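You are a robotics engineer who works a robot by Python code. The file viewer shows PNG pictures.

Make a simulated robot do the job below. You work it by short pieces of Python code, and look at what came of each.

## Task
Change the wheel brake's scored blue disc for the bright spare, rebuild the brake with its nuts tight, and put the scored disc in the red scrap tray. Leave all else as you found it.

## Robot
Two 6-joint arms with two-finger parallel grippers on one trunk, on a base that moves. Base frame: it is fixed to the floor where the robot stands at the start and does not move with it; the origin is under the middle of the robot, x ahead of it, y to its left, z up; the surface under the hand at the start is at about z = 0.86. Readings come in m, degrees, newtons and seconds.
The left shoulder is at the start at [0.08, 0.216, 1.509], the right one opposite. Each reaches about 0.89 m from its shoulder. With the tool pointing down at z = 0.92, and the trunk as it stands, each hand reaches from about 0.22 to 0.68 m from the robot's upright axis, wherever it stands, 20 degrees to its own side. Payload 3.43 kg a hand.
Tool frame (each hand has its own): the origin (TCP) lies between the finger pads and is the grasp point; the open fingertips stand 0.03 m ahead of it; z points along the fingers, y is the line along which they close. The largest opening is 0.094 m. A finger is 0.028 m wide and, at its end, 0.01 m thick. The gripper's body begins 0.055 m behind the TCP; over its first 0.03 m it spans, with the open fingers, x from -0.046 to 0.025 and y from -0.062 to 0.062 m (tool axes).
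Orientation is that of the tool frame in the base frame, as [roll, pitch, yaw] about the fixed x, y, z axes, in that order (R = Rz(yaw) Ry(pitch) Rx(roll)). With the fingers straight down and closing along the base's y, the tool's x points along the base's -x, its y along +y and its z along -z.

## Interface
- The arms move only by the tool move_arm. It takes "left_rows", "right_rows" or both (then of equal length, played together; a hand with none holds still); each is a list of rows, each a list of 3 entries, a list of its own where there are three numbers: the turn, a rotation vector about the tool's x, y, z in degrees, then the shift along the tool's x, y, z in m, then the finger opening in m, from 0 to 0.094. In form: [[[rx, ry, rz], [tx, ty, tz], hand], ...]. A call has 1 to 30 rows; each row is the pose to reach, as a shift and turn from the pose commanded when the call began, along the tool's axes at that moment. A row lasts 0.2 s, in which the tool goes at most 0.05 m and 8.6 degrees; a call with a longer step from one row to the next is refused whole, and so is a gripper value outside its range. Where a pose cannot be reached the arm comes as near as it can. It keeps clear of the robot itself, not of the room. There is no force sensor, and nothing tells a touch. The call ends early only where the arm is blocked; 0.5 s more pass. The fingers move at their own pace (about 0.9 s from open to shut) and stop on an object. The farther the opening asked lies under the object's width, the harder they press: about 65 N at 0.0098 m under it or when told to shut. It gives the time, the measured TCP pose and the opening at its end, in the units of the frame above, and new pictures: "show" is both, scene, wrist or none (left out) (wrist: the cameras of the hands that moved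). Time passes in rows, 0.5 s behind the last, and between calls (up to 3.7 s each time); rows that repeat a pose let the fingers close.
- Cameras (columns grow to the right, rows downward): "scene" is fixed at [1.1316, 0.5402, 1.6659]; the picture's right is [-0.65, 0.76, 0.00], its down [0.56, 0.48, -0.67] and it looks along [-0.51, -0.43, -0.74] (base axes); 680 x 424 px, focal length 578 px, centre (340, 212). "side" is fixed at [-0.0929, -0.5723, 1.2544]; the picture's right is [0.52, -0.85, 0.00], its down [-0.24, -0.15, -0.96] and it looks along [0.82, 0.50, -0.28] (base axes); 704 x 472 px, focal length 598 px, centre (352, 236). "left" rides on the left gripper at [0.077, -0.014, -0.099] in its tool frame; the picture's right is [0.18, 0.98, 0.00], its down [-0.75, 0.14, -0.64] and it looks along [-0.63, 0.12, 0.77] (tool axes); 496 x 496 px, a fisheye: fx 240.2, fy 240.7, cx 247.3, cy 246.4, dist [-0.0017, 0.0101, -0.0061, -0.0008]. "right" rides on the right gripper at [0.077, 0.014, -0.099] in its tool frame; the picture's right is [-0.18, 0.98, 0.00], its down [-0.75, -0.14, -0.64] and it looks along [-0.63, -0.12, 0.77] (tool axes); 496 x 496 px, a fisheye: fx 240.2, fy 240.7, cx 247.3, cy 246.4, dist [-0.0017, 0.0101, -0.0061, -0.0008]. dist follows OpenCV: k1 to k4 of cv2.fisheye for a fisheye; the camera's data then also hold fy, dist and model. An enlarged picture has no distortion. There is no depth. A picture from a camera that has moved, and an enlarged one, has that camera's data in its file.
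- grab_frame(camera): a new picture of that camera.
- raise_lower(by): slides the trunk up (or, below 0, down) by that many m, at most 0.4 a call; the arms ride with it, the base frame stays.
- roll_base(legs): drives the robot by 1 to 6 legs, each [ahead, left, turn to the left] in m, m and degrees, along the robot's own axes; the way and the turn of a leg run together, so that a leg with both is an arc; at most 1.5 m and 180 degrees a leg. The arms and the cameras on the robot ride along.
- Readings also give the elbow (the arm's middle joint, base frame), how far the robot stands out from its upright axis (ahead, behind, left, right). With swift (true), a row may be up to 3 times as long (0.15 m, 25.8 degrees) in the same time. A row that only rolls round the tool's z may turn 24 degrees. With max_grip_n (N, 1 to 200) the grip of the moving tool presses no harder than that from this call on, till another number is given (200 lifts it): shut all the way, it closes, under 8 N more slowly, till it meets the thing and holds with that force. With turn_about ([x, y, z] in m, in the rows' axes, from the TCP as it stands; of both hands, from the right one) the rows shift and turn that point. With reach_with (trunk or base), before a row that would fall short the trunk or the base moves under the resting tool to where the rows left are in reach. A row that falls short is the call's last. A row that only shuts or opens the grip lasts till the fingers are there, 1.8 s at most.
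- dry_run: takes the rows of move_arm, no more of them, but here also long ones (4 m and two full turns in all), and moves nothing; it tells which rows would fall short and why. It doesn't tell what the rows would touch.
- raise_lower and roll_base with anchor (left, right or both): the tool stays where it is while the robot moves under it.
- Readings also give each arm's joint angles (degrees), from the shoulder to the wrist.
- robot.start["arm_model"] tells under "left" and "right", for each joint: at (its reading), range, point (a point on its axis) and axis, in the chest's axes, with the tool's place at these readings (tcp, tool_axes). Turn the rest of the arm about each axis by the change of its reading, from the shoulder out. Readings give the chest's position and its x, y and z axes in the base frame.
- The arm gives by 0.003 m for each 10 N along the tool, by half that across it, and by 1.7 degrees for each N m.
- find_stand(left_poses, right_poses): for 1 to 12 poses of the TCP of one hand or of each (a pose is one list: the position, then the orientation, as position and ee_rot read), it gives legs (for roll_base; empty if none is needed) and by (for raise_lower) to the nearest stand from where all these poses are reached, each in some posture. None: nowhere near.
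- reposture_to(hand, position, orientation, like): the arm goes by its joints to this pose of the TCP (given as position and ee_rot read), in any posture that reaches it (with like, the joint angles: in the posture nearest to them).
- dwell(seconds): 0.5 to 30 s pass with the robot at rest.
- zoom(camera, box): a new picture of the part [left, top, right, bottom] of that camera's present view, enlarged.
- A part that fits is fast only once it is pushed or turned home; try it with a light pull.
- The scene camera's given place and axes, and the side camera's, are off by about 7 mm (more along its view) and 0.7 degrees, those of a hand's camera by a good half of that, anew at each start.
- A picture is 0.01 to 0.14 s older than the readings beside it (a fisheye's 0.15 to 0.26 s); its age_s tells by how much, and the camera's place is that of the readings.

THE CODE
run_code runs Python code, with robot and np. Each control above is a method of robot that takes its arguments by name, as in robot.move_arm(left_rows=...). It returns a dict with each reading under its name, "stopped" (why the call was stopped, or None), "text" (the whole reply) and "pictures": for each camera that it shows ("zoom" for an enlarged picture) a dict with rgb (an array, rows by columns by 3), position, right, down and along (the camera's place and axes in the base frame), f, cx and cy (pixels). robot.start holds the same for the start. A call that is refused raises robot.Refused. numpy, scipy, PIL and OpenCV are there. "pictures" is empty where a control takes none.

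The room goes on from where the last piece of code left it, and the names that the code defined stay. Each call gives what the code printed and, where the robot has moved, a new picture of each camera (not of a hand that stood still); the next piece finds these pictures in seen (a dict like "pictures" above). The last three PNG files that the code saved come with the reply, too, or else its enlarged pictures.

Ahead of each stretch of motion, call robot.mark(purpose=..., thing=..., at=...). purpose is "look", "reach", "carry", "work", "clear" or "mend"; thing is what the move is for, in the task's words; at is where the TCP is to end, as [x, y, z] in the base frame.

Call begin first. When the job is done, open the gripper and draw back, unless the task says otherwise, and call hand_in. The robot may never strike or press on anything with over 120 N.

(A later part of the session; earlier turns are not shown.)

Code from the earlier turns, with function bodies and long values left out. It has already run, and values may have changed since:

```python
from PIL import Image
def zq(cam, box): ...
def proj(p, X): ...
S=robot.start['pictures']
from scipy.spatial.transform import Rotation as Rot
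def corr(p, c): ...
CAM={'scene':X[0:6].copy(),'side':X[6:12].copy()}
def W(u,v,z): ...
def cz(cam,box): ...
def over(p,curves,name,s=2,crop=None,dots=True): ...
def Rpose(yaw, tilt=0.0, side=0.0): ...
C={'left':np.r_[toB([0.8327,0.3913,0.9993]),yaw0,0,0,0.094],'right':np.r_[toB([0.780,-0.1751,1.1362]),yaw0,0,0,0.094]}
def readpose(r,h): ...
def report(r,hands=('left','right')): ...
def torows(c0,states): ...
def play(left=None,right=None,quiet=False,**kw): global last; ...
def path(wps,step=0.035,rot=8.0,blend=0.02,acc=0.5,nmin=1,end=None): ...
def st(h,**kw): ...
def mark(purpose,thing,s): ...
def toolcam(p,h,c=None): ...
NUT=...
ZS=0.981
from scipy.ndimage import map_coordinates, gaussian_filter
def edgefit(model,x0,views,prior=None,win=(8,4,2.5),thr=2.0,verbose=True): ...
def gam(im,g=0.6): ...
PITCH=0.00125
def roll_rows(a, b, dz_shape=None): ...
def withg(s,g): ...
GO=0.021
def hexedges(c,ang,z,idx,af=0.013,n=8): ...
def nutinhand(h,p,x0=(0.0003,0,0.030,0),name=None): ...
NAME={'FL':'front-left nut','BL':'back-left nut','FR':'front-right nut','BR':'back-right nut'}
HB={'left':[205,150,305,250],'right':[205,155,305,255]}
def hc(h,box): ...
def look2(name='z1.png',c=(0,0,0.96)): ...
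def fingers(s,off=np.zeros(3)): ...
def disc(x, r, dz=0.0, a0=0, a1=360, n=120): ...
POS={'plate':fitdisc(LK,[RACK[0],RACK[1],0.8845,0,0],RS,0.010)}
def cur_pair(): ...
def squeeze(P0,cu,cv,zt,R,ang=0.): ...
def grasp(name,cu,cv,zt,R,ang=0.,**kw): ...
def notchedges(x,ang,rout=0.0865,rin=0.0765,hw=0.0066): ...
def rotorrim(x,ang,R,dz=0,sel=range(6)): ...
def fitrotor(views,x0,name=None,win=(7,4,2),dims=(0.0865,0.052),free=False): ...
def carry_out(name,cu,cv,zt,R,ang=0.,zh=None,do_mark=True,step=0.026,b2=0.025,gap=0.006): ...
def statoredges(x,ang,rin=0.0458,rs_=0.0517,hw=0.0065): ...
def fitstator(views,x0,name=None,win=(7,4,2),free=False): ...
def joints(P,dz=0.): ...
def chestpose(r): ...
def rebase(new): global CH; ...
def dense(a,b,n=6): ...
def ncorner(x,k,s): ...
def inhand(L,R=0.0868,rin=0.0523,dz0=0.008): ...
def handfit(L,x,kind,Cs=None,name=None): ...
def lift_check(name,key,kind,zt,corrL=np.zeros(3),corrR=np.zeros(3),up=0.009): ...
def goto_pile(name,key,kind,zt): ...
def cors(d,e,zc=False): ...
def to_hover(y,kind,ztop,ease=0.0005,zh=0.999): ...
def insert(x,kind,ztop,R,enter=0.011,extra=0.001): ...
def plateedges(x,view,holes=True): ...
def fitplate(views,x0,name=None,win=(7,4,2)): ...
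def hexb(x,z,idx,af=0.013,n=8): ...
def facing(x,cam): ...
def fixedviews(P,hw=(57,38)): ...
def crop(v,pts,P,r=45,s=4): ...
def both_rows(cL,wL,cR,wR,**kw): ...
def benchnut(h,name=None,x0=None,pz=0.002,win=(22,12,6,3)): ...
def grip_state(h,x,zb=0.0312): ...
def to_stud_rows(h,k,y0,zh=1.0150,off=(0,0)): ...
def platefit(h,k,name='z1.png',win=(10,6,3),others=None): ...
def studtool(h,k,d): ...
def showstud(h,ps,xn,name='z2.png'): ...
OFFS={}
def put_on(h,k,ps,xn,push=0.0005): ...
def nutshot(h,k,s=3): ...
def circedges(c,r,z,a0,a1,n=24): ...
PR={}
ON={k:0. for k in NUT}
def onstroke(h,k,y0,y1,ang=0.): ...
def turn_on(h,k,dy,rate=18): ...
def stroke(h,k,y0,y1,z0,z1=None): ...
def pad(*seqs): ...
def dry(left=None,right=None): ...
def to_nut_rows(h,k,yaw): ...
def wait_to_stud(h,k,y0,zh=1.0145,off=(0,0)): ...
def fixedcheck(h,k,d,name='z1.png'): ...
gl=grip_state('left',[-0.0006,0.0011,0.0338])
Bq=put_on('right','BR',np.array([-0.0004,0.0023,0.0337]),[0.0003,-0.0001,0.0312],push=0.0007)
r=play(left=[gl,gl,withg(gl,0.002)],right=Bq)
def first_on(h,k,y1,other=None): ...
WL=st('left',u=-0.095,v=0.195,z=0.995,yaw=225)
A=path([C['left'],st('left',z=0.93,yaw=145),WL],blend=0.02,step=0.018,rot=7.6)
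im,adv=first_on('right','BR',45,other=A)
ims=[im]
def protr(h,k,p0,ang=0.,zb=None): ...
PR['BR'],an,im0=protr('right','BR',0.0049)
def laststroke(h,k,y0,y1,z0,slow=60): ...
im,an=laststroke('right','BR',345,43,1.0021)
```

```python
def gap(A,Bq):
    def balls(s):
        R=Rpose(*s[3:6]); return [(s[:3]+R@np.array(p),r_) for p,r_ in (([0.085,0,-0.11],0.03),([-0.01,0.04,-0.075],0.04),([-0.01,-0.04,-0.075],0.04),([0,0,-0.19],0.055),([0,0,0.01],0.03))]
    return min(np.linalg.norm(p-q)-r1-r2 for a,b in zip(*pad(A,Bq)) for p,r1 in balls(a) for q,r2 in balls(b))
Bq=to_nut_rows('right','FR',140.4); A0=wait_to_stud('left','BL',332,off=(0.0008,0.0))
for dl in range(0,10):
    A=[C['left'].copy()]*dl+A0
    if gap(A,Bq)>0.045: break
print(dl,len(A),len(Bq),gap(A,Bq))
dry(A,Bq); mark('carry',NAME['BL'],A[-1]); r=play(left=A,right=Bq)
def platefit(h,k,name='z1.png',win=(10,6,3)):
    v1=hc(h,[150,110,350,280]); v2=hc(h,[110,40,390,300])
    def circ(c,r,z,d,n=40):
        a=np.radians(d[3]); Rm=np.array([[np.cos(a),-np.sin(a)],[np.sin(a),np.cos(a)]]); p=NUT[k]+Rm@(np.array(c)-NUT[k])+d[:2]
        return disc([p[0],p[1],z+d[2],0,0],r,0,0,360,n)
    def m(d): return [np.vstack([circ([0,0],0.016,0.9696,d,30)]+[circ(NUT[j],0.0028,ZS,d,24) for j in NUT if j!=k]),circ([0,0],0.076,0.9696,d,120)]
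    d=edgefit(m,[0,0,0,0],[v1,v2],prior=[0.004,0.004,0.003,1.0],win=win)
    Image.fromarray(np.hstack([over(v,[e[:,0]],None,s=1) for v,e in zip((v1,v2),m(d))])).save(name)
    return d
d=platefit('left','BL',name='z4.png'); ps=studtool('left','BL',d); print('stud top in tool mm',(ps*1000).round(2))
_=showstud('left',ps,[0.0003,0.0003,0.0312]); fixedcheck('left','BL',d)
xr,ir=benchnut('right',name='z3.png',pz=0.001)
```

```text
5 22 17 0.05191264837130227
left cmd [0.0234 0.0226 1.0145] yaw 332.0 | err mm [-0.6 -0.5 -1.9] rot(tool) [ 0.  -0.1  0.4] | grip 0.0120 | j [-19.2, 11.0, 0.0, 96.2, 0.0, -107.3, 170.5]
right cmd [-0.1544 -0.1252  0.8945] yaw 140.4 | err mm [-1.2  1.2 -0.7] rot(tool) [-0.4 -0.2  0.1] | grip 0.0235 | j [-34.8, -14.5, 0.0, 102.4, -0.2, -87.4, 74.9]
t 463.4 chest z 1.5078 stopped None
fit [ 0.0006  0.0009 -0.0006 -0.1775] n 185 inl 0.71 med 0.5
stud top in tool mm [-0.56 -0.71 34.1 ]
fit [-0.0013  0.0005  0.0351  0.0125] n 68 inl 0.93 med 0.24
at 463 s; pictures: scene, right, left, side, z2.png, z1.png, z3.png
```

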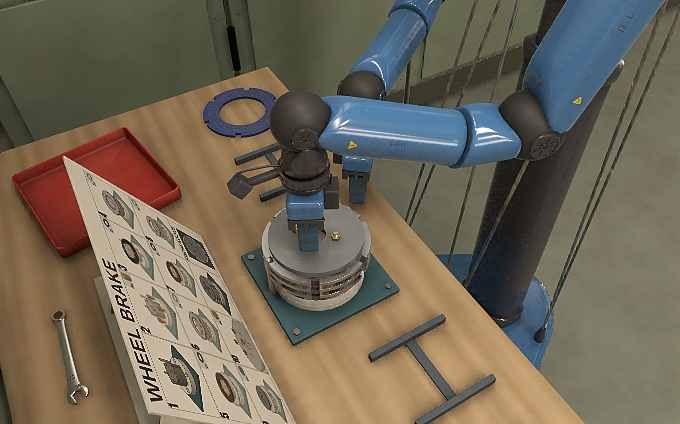

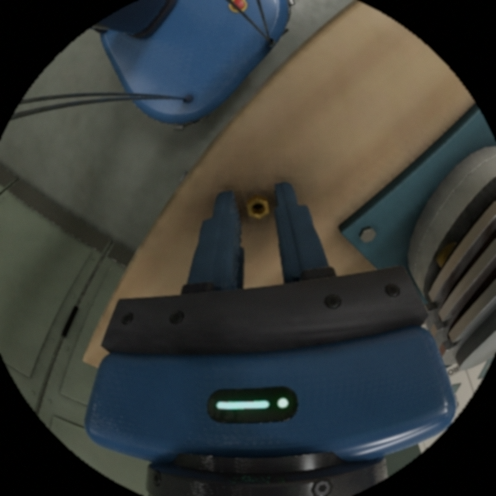

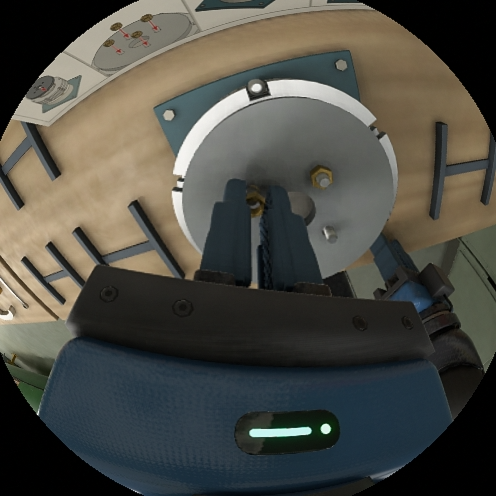

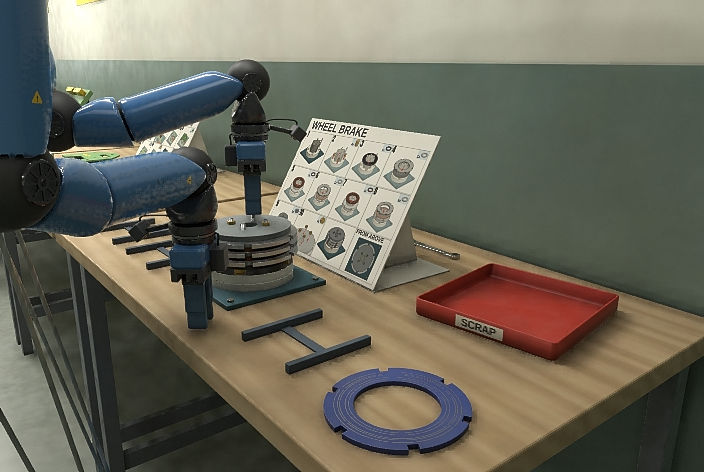

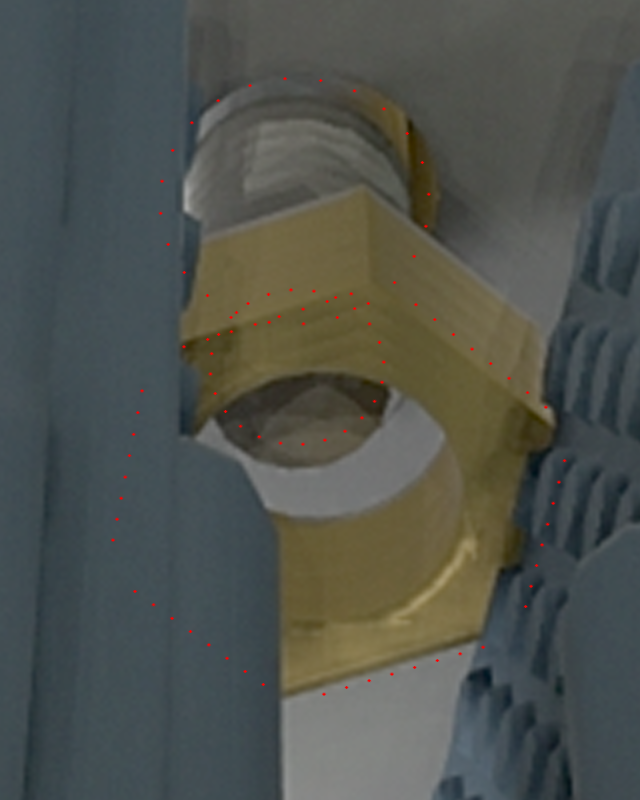

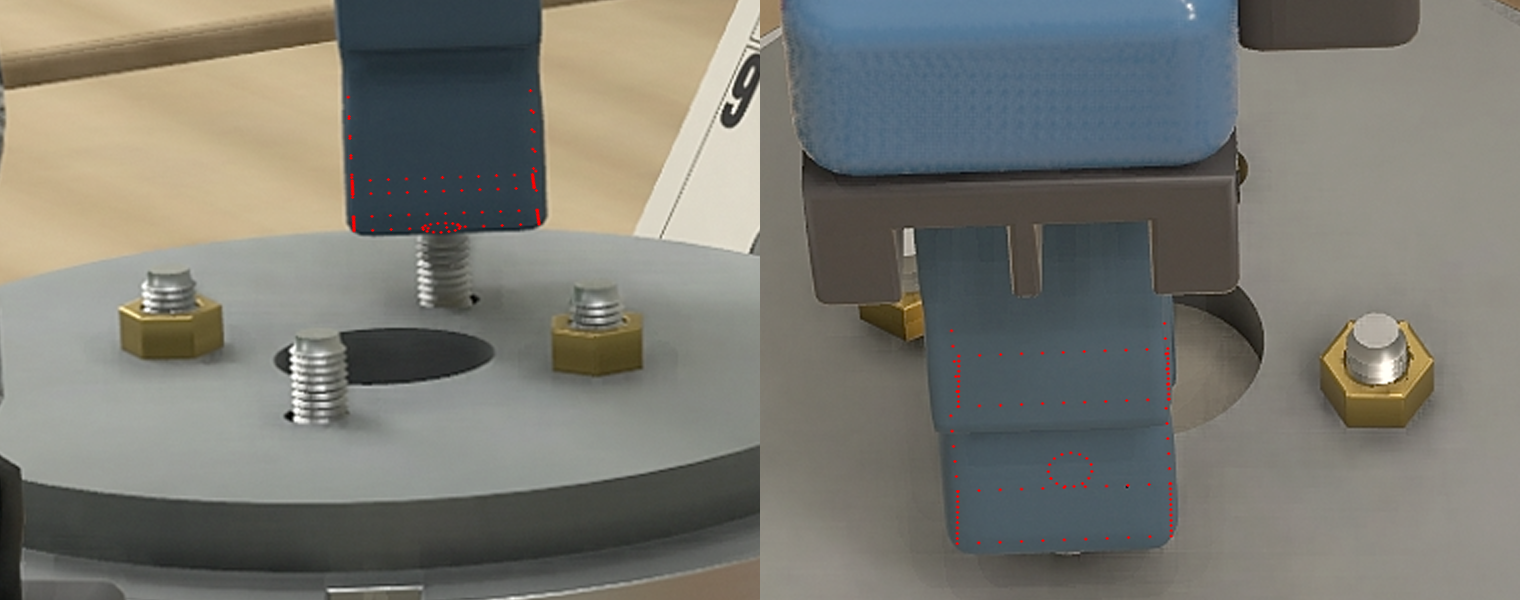

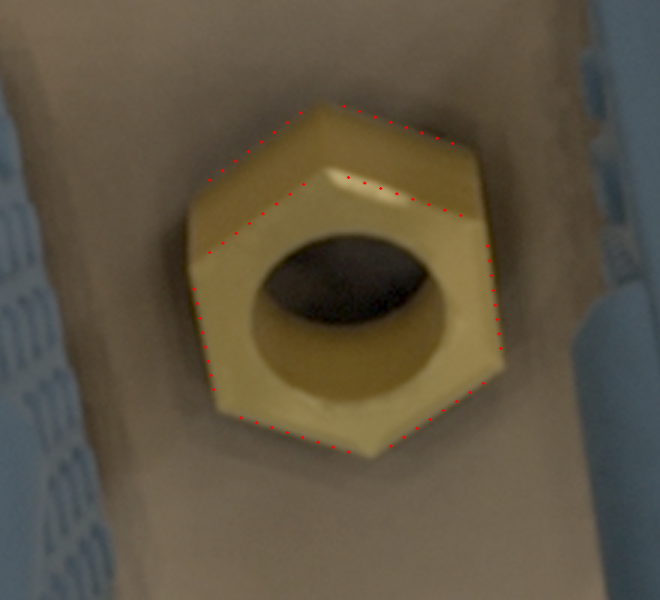

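```python
gr=grip_state('right',[-0.0007,0.0004,0.0342])
A=put_on('left','BL',np.array([-0.0007,-0.0007,0.0335]),[0.0001,0.0002,0.0315],push=0.0006)
r=play(right=[gr,gr,withg(gr,0.002)],left=A)
assert 0.0105<r['right_grip_width']<0.0128
PR['BL'],_,im0=protr('left','BL',0.0005)
Image.fromarray(im0).resize((585,765)).save('z1.png')
xnR=nutinhand('right',zq('right',HB['right']),x0=(0,0,0.031,0),name='z2.png')
```

```text
offsets mm [ 0.52  1.17 -0.  ]
left cmd [0.0231 0.0238 1.0054] yaw 332.0 | err mm [-0.2 -1.9  1.4] rot(tool) [-0.1 -0.   0.4] | grip 0.0120 | j [-19.0, 10.7, 0.0, 95.3, 0.1, -105.9, 170.3]
right cmd [-0.1536 -0.1254  0.8915] yaw 140.4 | err mm [-2.7  1.2  0.9] rot(tool) [-0.4 -0.2  0.1] | grip 0.0120 | j [-34.7, -14.4, 0.0, 101.8, -0.2, -86.9, 74.8]
t 465.0 chest z 1.5077 stopped None
BL: stud stands out 0.41 mm, nut angle in hand 0.4, nut base at tool z ~31.5
fit [-0.0011  0.      0.0323  0.0031] n 44 inl 0.84 med 0.23
at 465 s; pictures: scene, right, left, side, z1.png, z2.png
```

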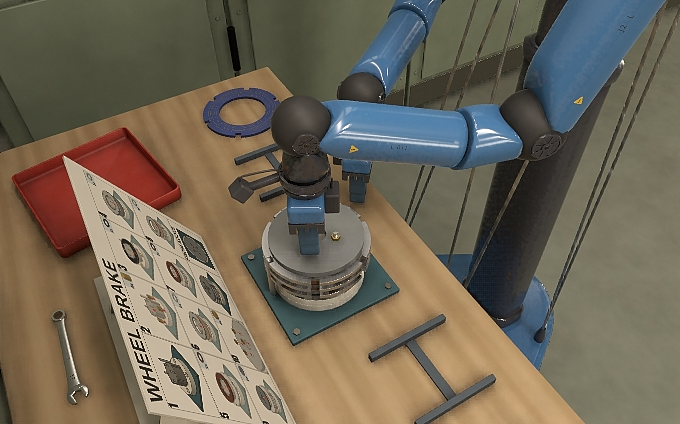

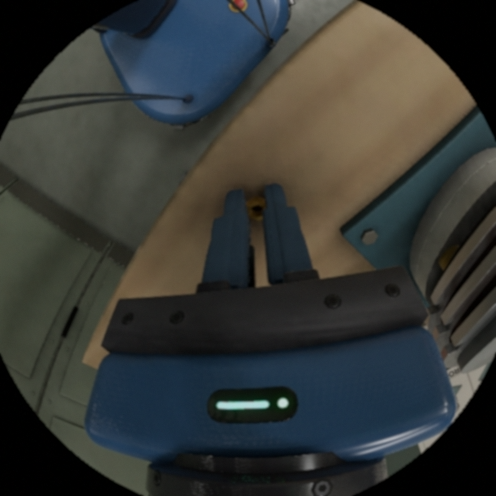

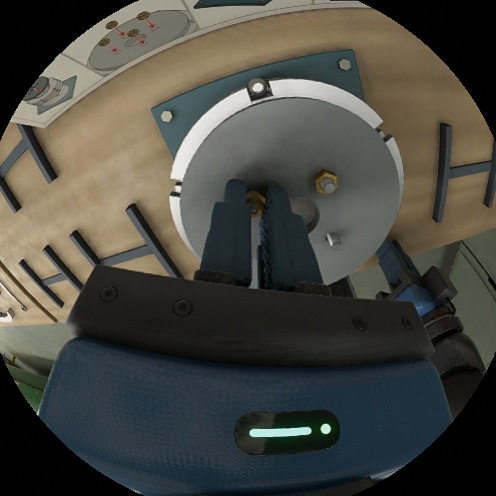

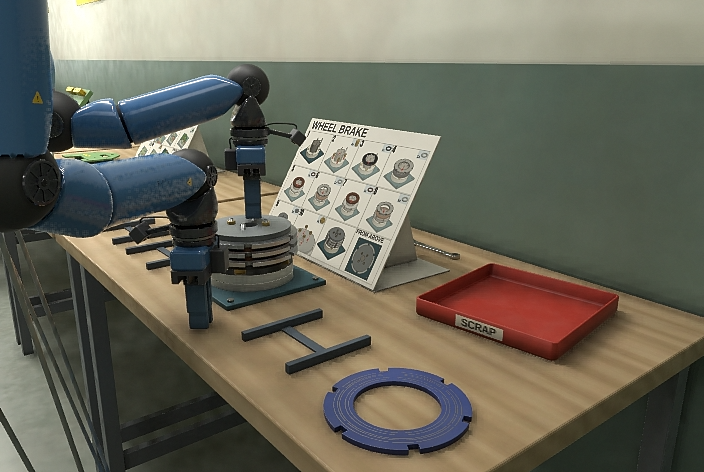

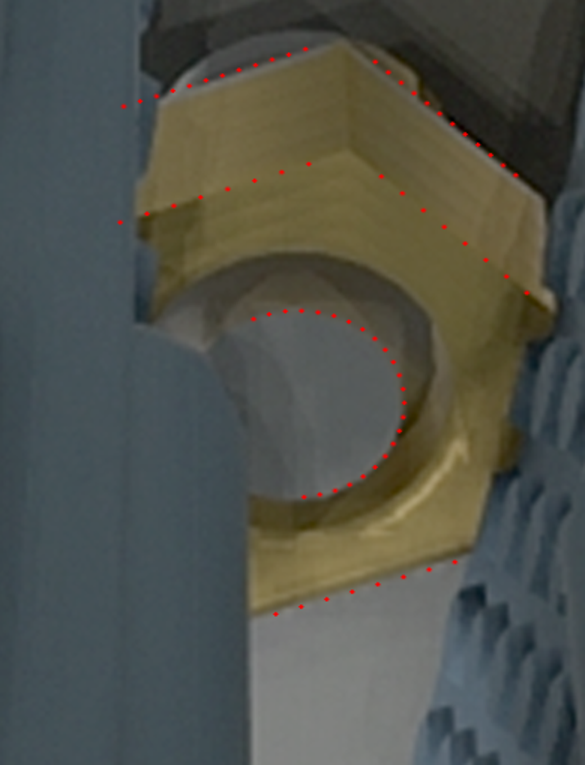

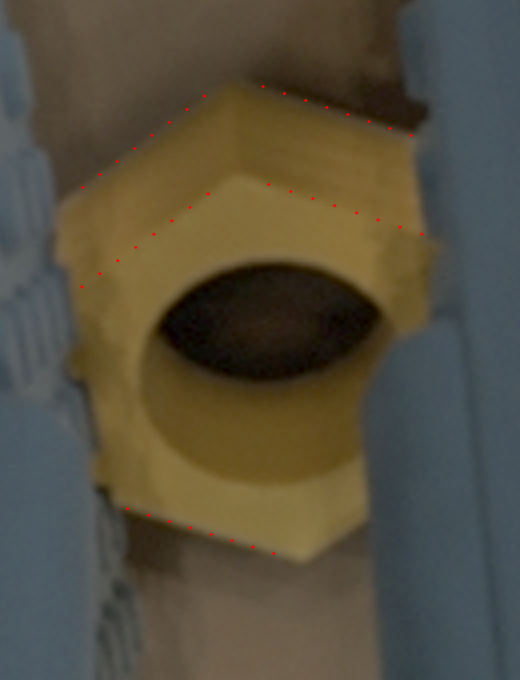

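```python
OFFS['BL'][2]=-0.0006
WR=st('right',u=-0.125,v=-0.185,z=0.995,yaw=250)
Bq=path([C['right'],st('right',z=0.93,v=-0.13,yaw=165),WR],blend=0.02,step=0.018,rot=7.8); dry(right=Bq)
a=C['left']; print(len(Bq),gap(roll_rows(a,st('left',yaw=-8)),Bq))
def run_down(h,k,y0,y1,ims):
    for i in range(3):
        p=PR[k]; im,g,an=onstroke(h,k,y0,y1); ims.append(im)
        if not(0.0105<g<0.0124) or abs(an)>4 or abs(PR[k]-p-0.00104)>0.0005: return False
    return True
im,adv=first_on('left','BL',-8,other=Bq); ims=[im]
assert adv>0.0006
ok=run_down('left','BL',292,-8,ims)
if ok and 0.0042<PR['BL']<0.0053:
    im,an=laststroke('left','BL',292,-9.5,1.0012); ims.append(im)
Image.fromarray(np.hstack(ims)).resize((312*len(ims),408)).save('z1.png')
```

```text
16 0.066881667110328
left cmd [0.0231 0.0238 1.0042] yaw -8.0 | err mm [-0.5 -1.2  1.2] rot(tool) [-0.  -0.   0.4] | grip 0.0120 | j [-19.0, 10.7, 0.0, 95.1, 0.1, -105.8, -169.8]
right cmd [-0.125 -0.185  0.995] yaw 250.0 | err mm [-1.6 -1.2 -0.9] rot(tool) [ 0.2 -0.2 -0.2] | grip 0.0120 | j [-19.6, -14.8, 0.0, 120.5, 0.0, -105.4, -50.2]
t 468.7 chest z 1.5076 stopped None
BL: stud stands out 1.63 mm, nut angle in hand -0.5, nut base at tool z ~31.5
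   advance mm 1.22
left cmd [0.0231 0.0238 1.0017] yaw -8.0 | err mm [-1.2 -1.4 -0.5] rot(tool) [-0.  -0.   0.4] | grip 0.0120 | j [-19.0, 10.5, 0.0, 94.7, 0.1, -105.1, -169.8]
t 476.3 chest z 1.5083 stopped None
BL: stud stands out 3.01 mm, nut angle in hand -0.7, nut base at tool z ~29.4
   turned 640.0 advance mm 1.38 of 1.04
left cmd [0.0231 0.0238 1.001 ] yaw -8.0 | err mm [-1.8 -2.1 -2.1] rot(tool) [ 0.  -0.1  0.1] | grip 0.0120 | j [-19.1, 10.4, 0.0, 94.5, 0.1, -105.0, -169.4]
t 484.0 chest z 1.5086 stopped None
BL: stud stands out 4.08 mm, nut angle in hand -0.5, nut base at tool z ~31.2
   turned 940.0 advance mm 1.07 of 1.04
left cmd [0.0231 0.0238 1.001 ] yaw -8.0 | err mm [-1.2 -2.2 -2.4] rot(tool) [ 0.1 -0.1  0.2] | grip 0.0120 | j [-19.1, 10.5, 0.0, 94.4, -0.1, -104.9, -169.5]
t 491.8 chest z 1.5086 stopped None
BL: stud stands out 5.00 mm, nut angle in hand -0.9, nut base at tool z ~30.8
   turned 1240.0 advance mm 0.93 of 1.04
left cmd [0.0231 0.0238 1.0012] yaw -9.5 | err mm [ 0.4 -1.  -0.9] rot(tool) [-0.1  0.1 -0.6] | grip 0.0128 | j [-19.0, 10.4, 0.0, 94.6, 0.1, -104.9, -170.2]
t 500.3 chest z 1.5087 stopped None
BL: stud stands out 5.41 mm, nut angle in hand -10.1, nut base at tool z ~30.9
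   turned 1541.5 grip 0.0128 wrist lag -0.65
at 500 s; pictures: scene, right, left, side, z1.png
```

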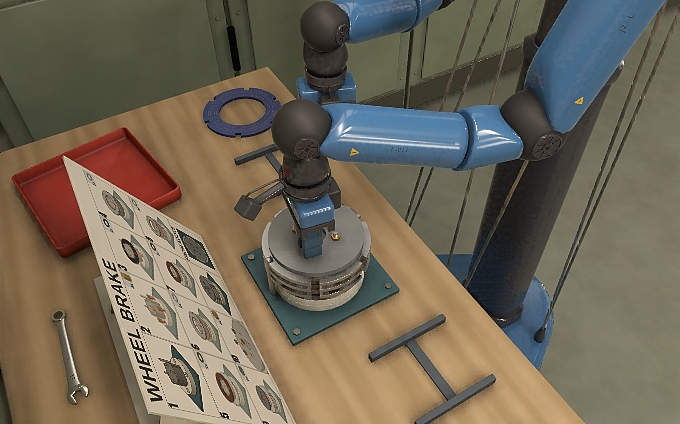

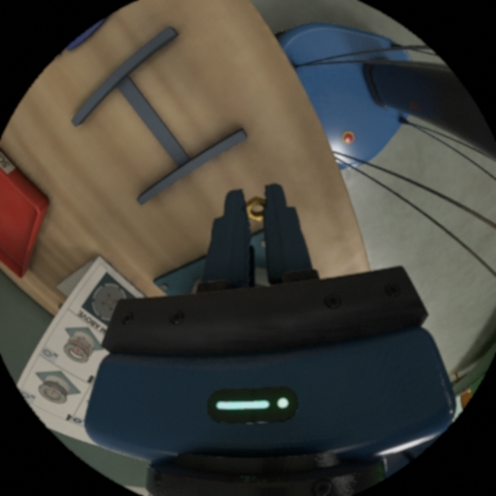

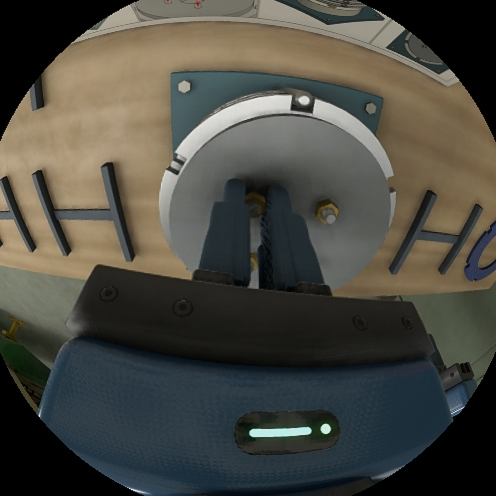

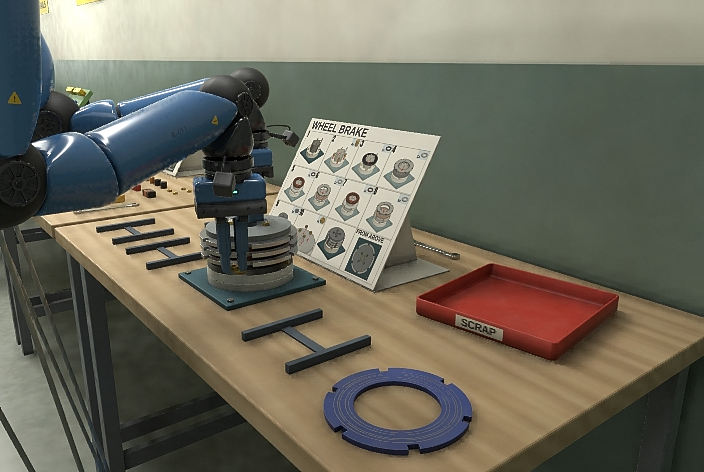

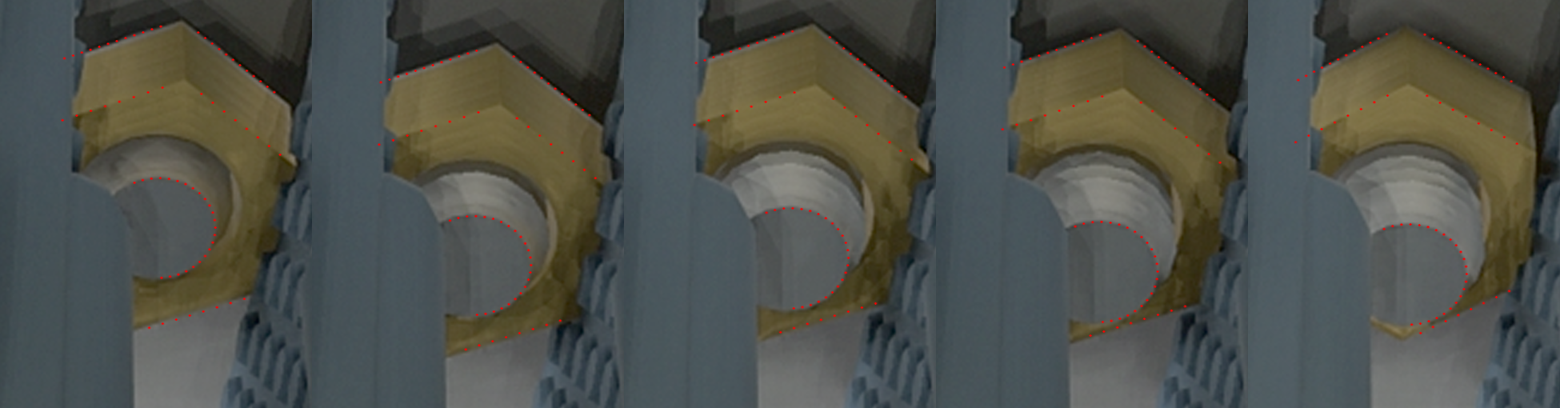

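```python
c=withg(C['left'],0.024); w1=c.copy(); w1[2]=1.028; w1[3]+=4
LEND=st('left',u=-0.13,v=0.26,z=1.035,yaw=75,g=0.04)
A=[c]+path([c,w1,LEND],blend=0.008,step=0.028,rot=8,acc=0.45)
B0=wait_to_stud('right','FR',386,off=(0.0012,-0.0014))
for dl in range(0,10):
    Bq=[C['right'].copy()]*dl+B0
    if gap(A,Bq)>0.045: break
print(dl,len(A),len(Bq),gap(A,Bq))
dry(A,Bq); mark('carry',NAME['FR'],Bq[-1]); r=play(left=A,right=Bq)
d=platefit('right','FR',name='z3.png'); ps=studtool('right','FR',d); print('stud top in tool mm',(ps*1000).round(2))
_=showstud('right',ps,[-0.0002,0.0,0.0308]); fixedcheck('right','FR',d)
```

```text
0 14 21 0.0906935147009508
left cmd [-0.13   0.26   1.035] yaw 75.0 | err mm [-1.8  0.  -0.3] rot(tool) [-0.3  0.2  0.2] | grip 0.0397 | j [22.5, -12.6, 0.0, 126.1, -0.1, -113.1, -128.1]
right cmd [-0.0214 -0.024   1.0145] yaw 386.0 | err mm [-1.   0.5 -0.8] rot(tool) [0.1 0.2 0.2] | grip 0.0120 | j [-35.3, 12.3, 0.0, 94.6, 0.1, -106.6, -170.0]
t 504.7 chest z 1.5086 stopped None
fit [ 0.0018 -0.0005 -0.0009  0.2295] n 204 inl 0.87 med 0.34
stud top in tool mm [ 0.95 -0.55 34.44]
at 505 s; pictures: scene, right, left, side, z3.png, z2.png, z1.png
```

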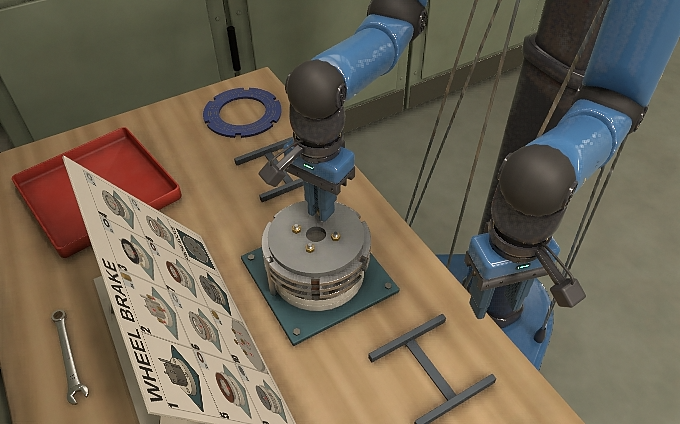

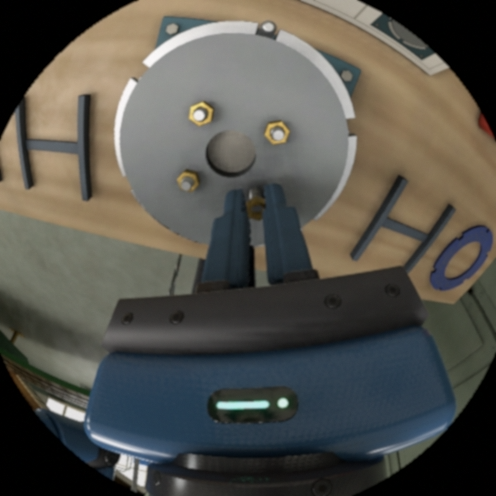

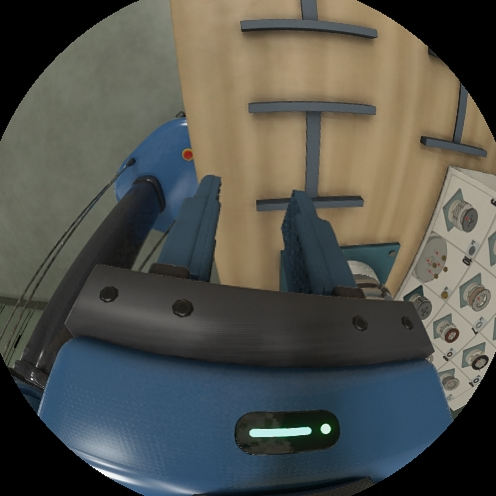

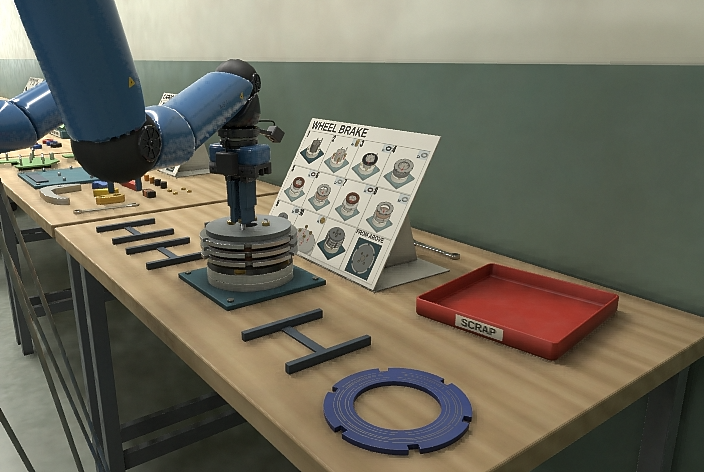

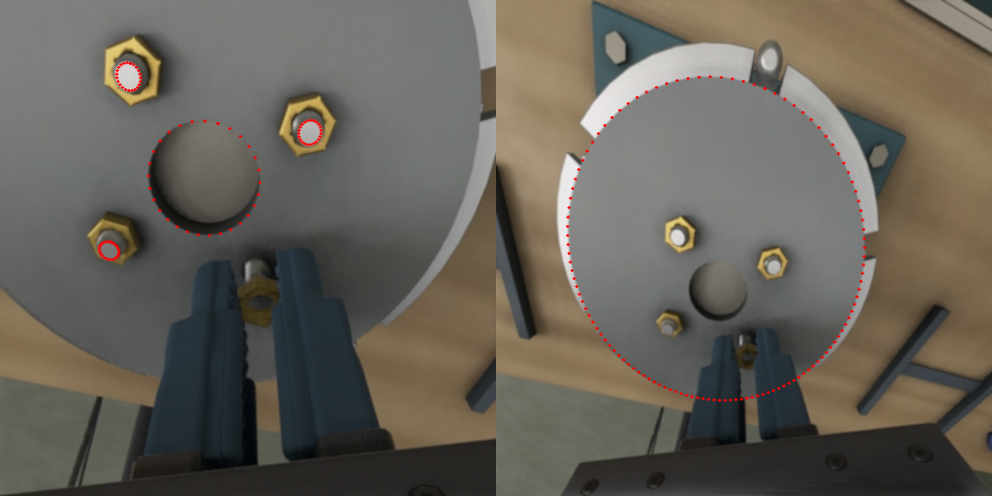

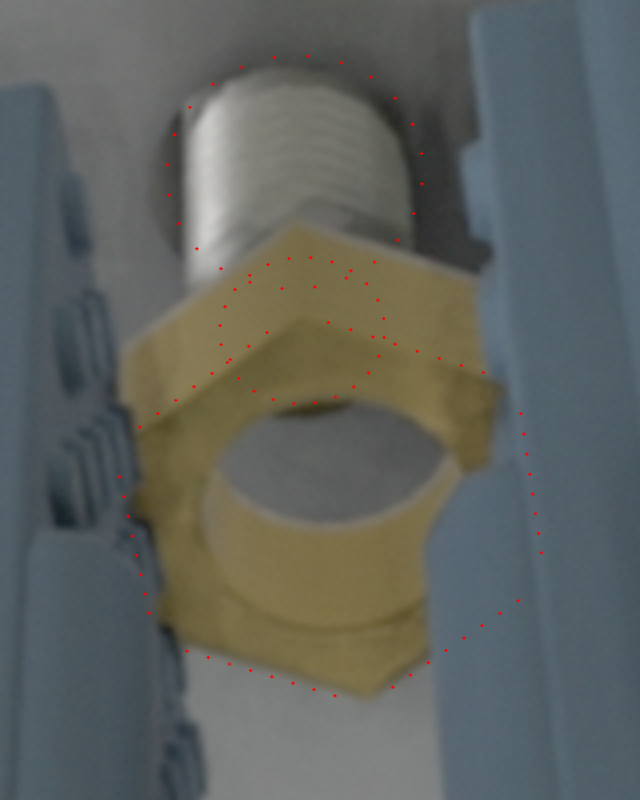

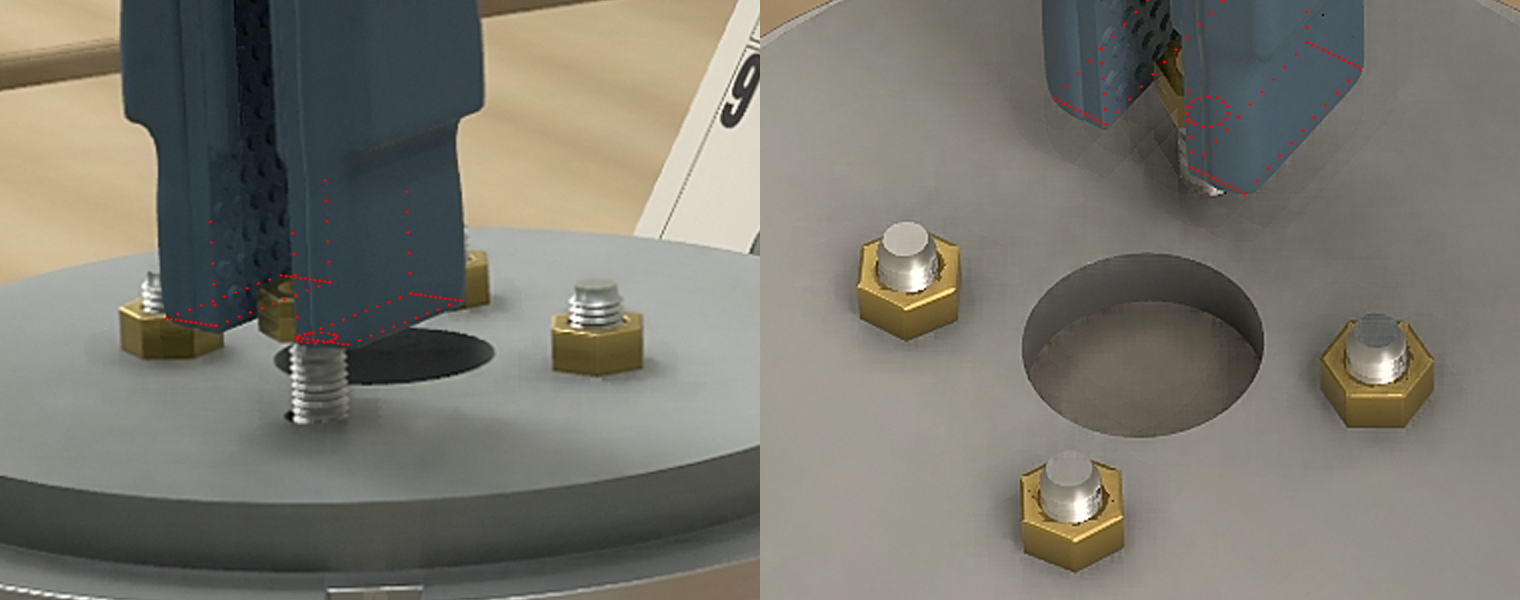

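```python
r=play(right=put_on('right','FR',np.array([0.0006,-0.00055,0.0342]),[-0.0002,0.0,0.0308],push=0.0007))
PR['FR'],an,im0=protr('right','FR',0.0005); ims=[im0]
Image.fromarray(im0).save('z1.png')
assert 0.0001<PR['FR']<0.0010 and abs(an)<3
OFFS['FR'][2]=-0.0002
im,adv=first_on('right','FR',46); ims.append(im)
ok=adv>0.0006 and run_down('right','FR',346,46,ims)
if ok and 0.0042<PR['FR']<0.0053:
    im,an=laststroke('right','FR',346,44.5,1.0018); ims.append(im)
Image.fromarray(np.hstack(ims)).resize((260*len(ims),340)).save('z1.png')
```

```text
offsets mm [ 1.68 -0.55 -0.7 ]
right cmd [-0.0209 -0.0232  1.0039] yaw 386.0 | err mm [-1.4 -0.1  2.5] rot(tool) [ 0.1  0.3 -0.1] | grip 0.0120 | j [-35.3, 12.4, 0.0, 93.0, 0.1, -105.1, -170.3]
t 506.0 chest z 1.5077 stopped None
FR: stud stands out 0.48 mm, nut angle in hand 0.4, nut base at tool z ~30.5
right cmd [-0.0209 -0.0232  1.0027] yaw 46.0 | err mm [-1.3  1.2  1.2] rot(tool) [ 0.   0.2 -0.2] | grip 0.0120 | j [-35.4, 12.3, 0.0, 92.9, 0.0, -104.9, 169.6]
t 509.5 chest z 1.5076 stopped None
FR: stud stands out 1.64 mm, nut angle in hand 0.1, nut base at tool z ~30.3
   advance mm 1.15
right cmd [-0.0209 -0.0232  1.0021] yaw 46.0 | err mm [-1.   0.6  0.2] rot(tool) [-0.3  0.  -0.1] | grip 0.0120 | j [-35.5, 12.3, 0.0, 92.4, -0.2, -104.7, 169.9]
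t 516.9 chest z 1.5077 stopped None
FR: stud stands out 2.95 mm, nut angle in hand -0.3, nut base at tool z ~30.2
   turned 640.0 advance mm 1.32 of 1.04
right cmd [-0.0209 -0.0232  1.0014] yaw 46.0 | err mm [-1.7  0.5 -0.5] rot(tool) [-0.4  0.  -0. ] | grip 0.0120 | j [-35.6, 12.2, 0.0, 92.2, -0.3, -104.4, 170.1]
t 524.5 chest z 1.5088 stopped None
FR: stud stands out 4.05 mm, nut angle in hand -0.6, nut base at tool z ~29.5
   turned 940.0 advance mm 1.09 of 1.04
right cmd [-0.0209 -0.0232  1.0014] yaw 46.0 | err mm [-0.5  1.4 -2.3] rot(tool) [-0.2  0.  -0.1] | grip 0.0120 | j [-35.5, 12.3, 0.0, 92.0, -0.1, -104.2, 169.8]
t 531.9 chest z 1.5083 stopped None
FR: stud stands out 5.08 mm, nut angle in hand 0.8, nut base at tool z ~28.0
   turned 1240.0 advance mm 1.03 of 1.04
right cmd [-0.0209 -0.0232  1.0018] yaw 44.5 | err mm [-1.4  1.6 -0.7] rot(tool) [ 0.1  0.5 -1.2] | grip 0.0125 | j [-35.4, 12.0, 0.0, 92.6, 0.1, -104.2, 170.2]
t 539.8 chest z 1.5072 stopped None
FR: stud stands out 5.23 mm, nut angle in hand -8.1, nut base at tool z ~31.1
   turned 1541.5 grip 0.0125 wrist lag -1.25
at 540 s; pictures: scene, right, side, z1.png
```

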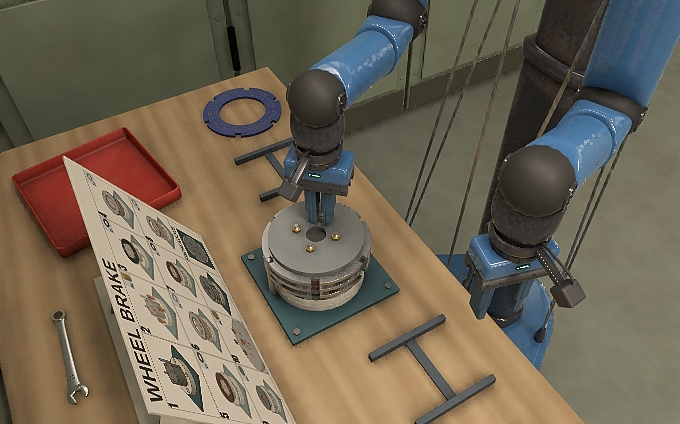

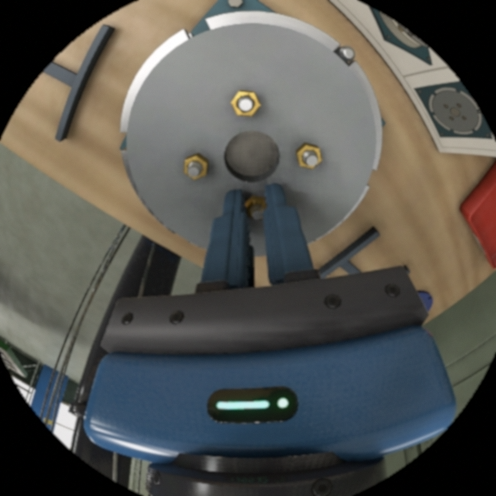

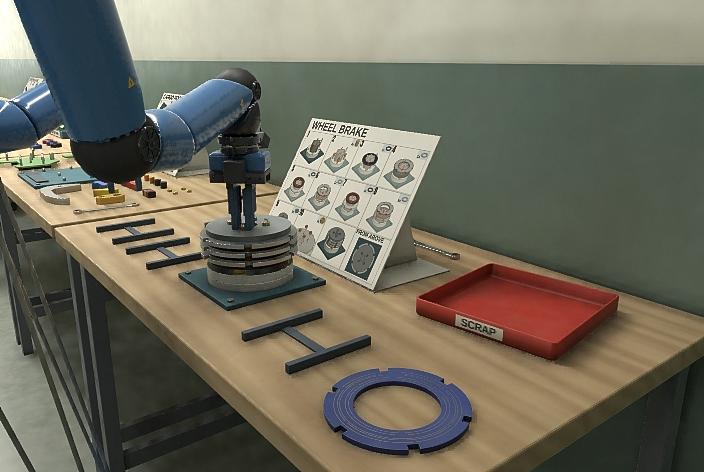

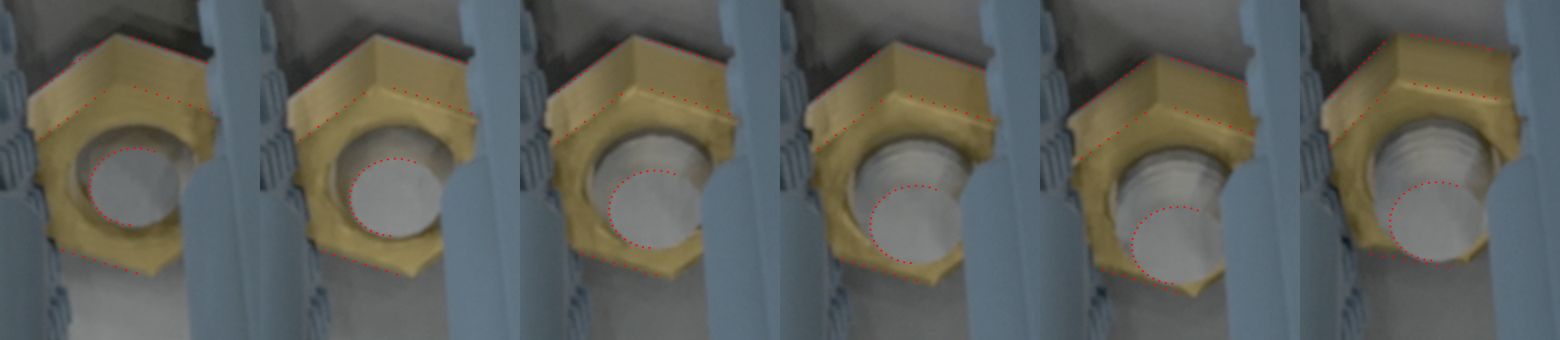

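```python
p=POS['blue']; print(p)
P=W(p[0],p[1],p[2]); vs=[]
for cam,hw in (('side',95),('scene',60)):
    a=proj(corr(S[cam],CAM[cam]),P)[0]; hh=hw*(472/704 if cam=='side' else 424/680); y0=min(a[1]-hh,(472 if cam=='side' else 424)-2*hh)
    vs.append(cz(cam,[a[0]-hw,y0,a[0]+hw,y0+2*hh]))
xb=fitrotor(vs,list(p)+[0]*(6-len(p)),name='z1.png')
TR=np.array([(0.175,-0.522),(0.136,-0.295),(0.366,-0.26),(0.408,-0.485)])
def poly(Q,z): return np.vstack([np.linspace(W(*a,z),W(*b,z),20,endpoint=False) for a,b in zip(Q,np.roll(Q,-1,0))])
t1=cz('side',[405,235,635,389]); t2=cz('scene',[0,120,220,257])
Image.fromarray(np.hstack([over(t1,[poly(TR,0.889)],None,s=1)[:424],over(t2,[poly(TR,0.889)],None,s=1)])).save('z2.png')
for yaw in (60,45):
    ph=np.radians(yaw+90); s=st('right',u=0.271+0.0686*np.cos(ph),v=-0.39+0.0686*np.sin(ph),z=0.897,yaw=yaw)
    s2=s.copy(); s2[2]=0.945
    print(yaw,robot.dry_run(right_rows=torows(C['right'],[st('right',z=1.03),s2,s]))['text'])
```

```text
[-7.06092215e-02 -4.80036907e-01  8.66928707e-01  2.31118756e-03
 -6.71447752e-04 -1.66468766e-01]
fit [-7.080e-02 -4.800e-01  8.670e-01  3.300e-03  1.000e-04 -1.658e-01] n 534 inl 0.71 med 0.51
60 right hand would fall short: row 2, 3 (row 2: the arm is stretched; short by 0.004 m and 0.0 degrees; the last pose is in reach with the trunk moved by -0.2 m; with reach_with the robot looks for a place from which the rows are in reach)
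45 right hand would fall short: row 2, 3 (row 2: the arm is stretched; short by 0.016 m and 0.0 degrees; the last pose is in reach with the trunk moved by -0.2 m; with reach_with the robot looks for a place from which the rows are in reach)
at 540 s; pictures: scene, side, z1.png, z2.png
```

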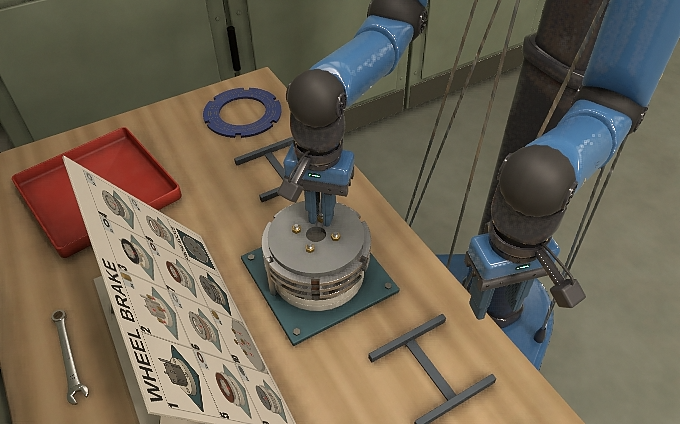

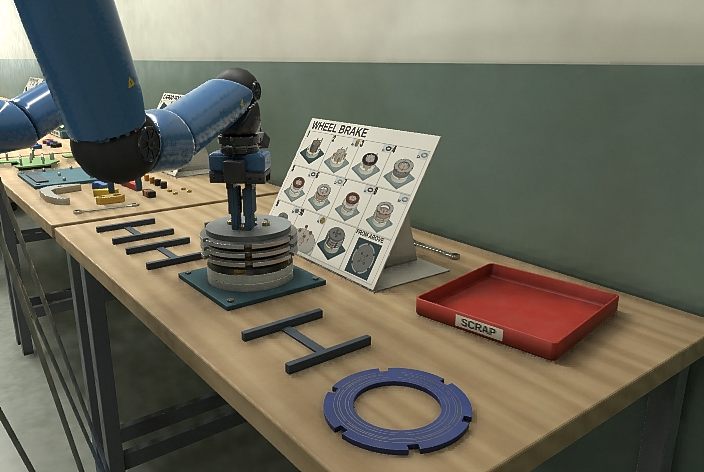

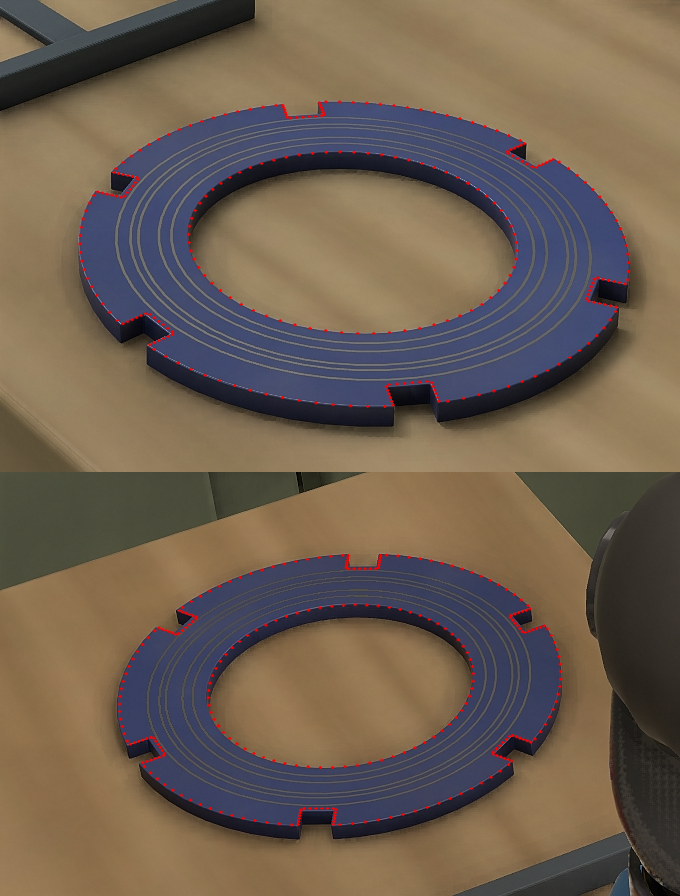

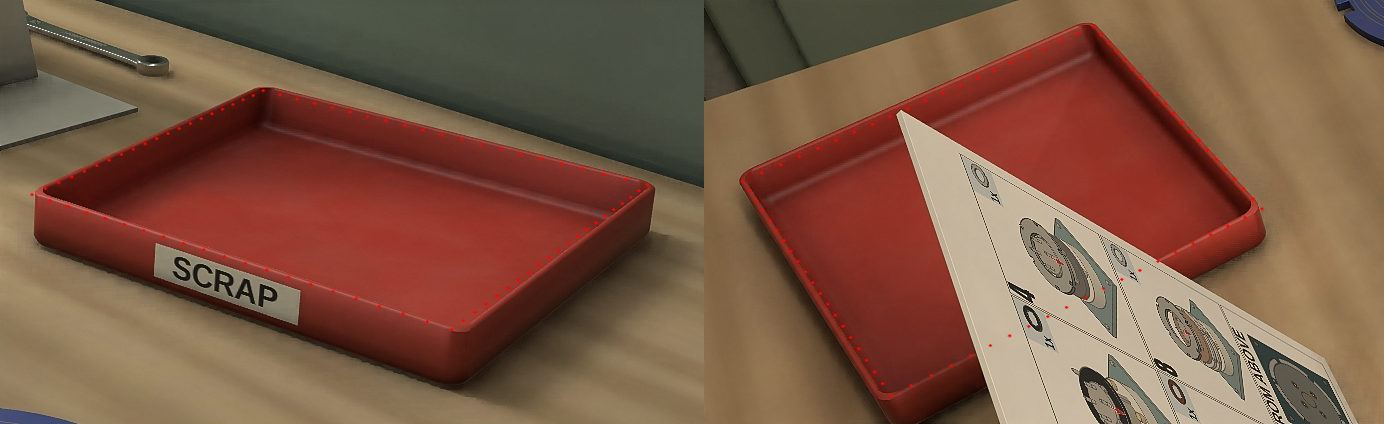

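```python
def sq(x,z,hw,idx=range(4)):
    a=np.radians(x[2]); e1=np.array([np.cos(a),np.sin(a)]); e2=np.array([-e1[1],e1[0]]); Q=[x[:2]+hw*(s*e1+t*e2) for s,t in ((-1,-1),(1,-1),(1,1),(-1,1))]; out=[]
    for i in idx:
        p,q=W(*Q[i],z),W(*Q[(i+1)%4],z); Pp=np.array([p+(q-p)*t for t in np.linspace(0.1,0.9,25)]); out.append(np.stack([Pp,Pp+(q-p)*0.01],1))
    return np.vstack(out)
def m(x): return [np.vstack([sq(x,x[4],x[3],[1,2]),sq(x,0.863,x[3],[0,3])]),np.vstack([sq(x,x[4],x[3],[0,3]),sq(x,0.863,x[3],[1,2])])]
xt=edgefit(m,[0.274,-0.393,9.5,0.12,0.889],[t1,t2],prior=[0.01,0.01,3,0.01,0.005],win=(14,8,4))
Image.fromarray(np.hstack([over(t1,[m(xt)[0][:,0]],None,s=1)[:424],over(t2,[m(xt)[1][:,0]],None,s=1)])).save('z2.png')
POS['blue']=xb; ph=np.radians(150+xb[5]); G=np.r_[xb[0]+0.0686*np.cos(ph)+0.001,xb[1]+0.0686*np.sin(ph)-0.0007]
c=withg(C['right'],0.024); w1=c.copy(); w1[2]=1.026; w1[3]+=2
w2=st('right',u=G[0],v=G[1],z=1.006,yaw=60+xb[5],g=0.056)
Bq=[c]+path([c,w1,w2],blend=0.008,step=0.04,acc=0.4,end=0.3); dry(right=Bq)
mark('reach','scored blue disc',st('right',u=G[0],v=G[1],z=0.892))
r=play(right=Bq)
r=robot.raise_lower(by=-0.10); print(r['stopped'])
for h in C: C[h][2]-=0.10
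report(r)
v=fixedviews(W(G[0],G[1],0.875))[0]
_=over(v,[fingers(C['right'])],'z1.png',s=2)
b=fixedviews(W(0,0,0.972)); Image.fromarray(np.hstack([b[0]['rgb'][:424],b[1]['rgb']])).save('z3.png')
```

```text
fit [ 0.2734 -0.3928  9.2128  0.12    0.8903] n 171 inl 0.74 med 0.19
right cmd [-0.1291 -0.4462  1.006 ] yaw 59.8 | err mm [ 0.1  0.7 -2.7] rot(tool) [-0.1 -0.   0.2] | grip 0.0554 | j [35.8, -8.6, 0.0, 117.1, 0.0, -108.3, 85.1]
t 544.2 chest z 1.5072 stopped None
None
left cmd [-0.13   0.26   0.935] yaw 75.0 | err mm [-1.2 -0.6  0.1] rot(tool) [-0.3  0.2  0.2] | grip 0.0397 | j [22.6, -12.6, 0.0, 126.1, -0.1, -113.1, -128.2]
right cmd [-0.1291 -0.4462  0.906 ] yaw 59.8 | err mm [-0.1  0.3 -0.5] rot(tool) [-0.1  0.1  0.2] | grip 0.0554 | j [35.8, -8.5, 0.0, 116.9, 0.1, -108.3, 85.0]
t 546.0 chest z 1.4093 stopped None
at 546 s; pictures: scene, right, left, side, z2.png, z1.png, z3.png
```

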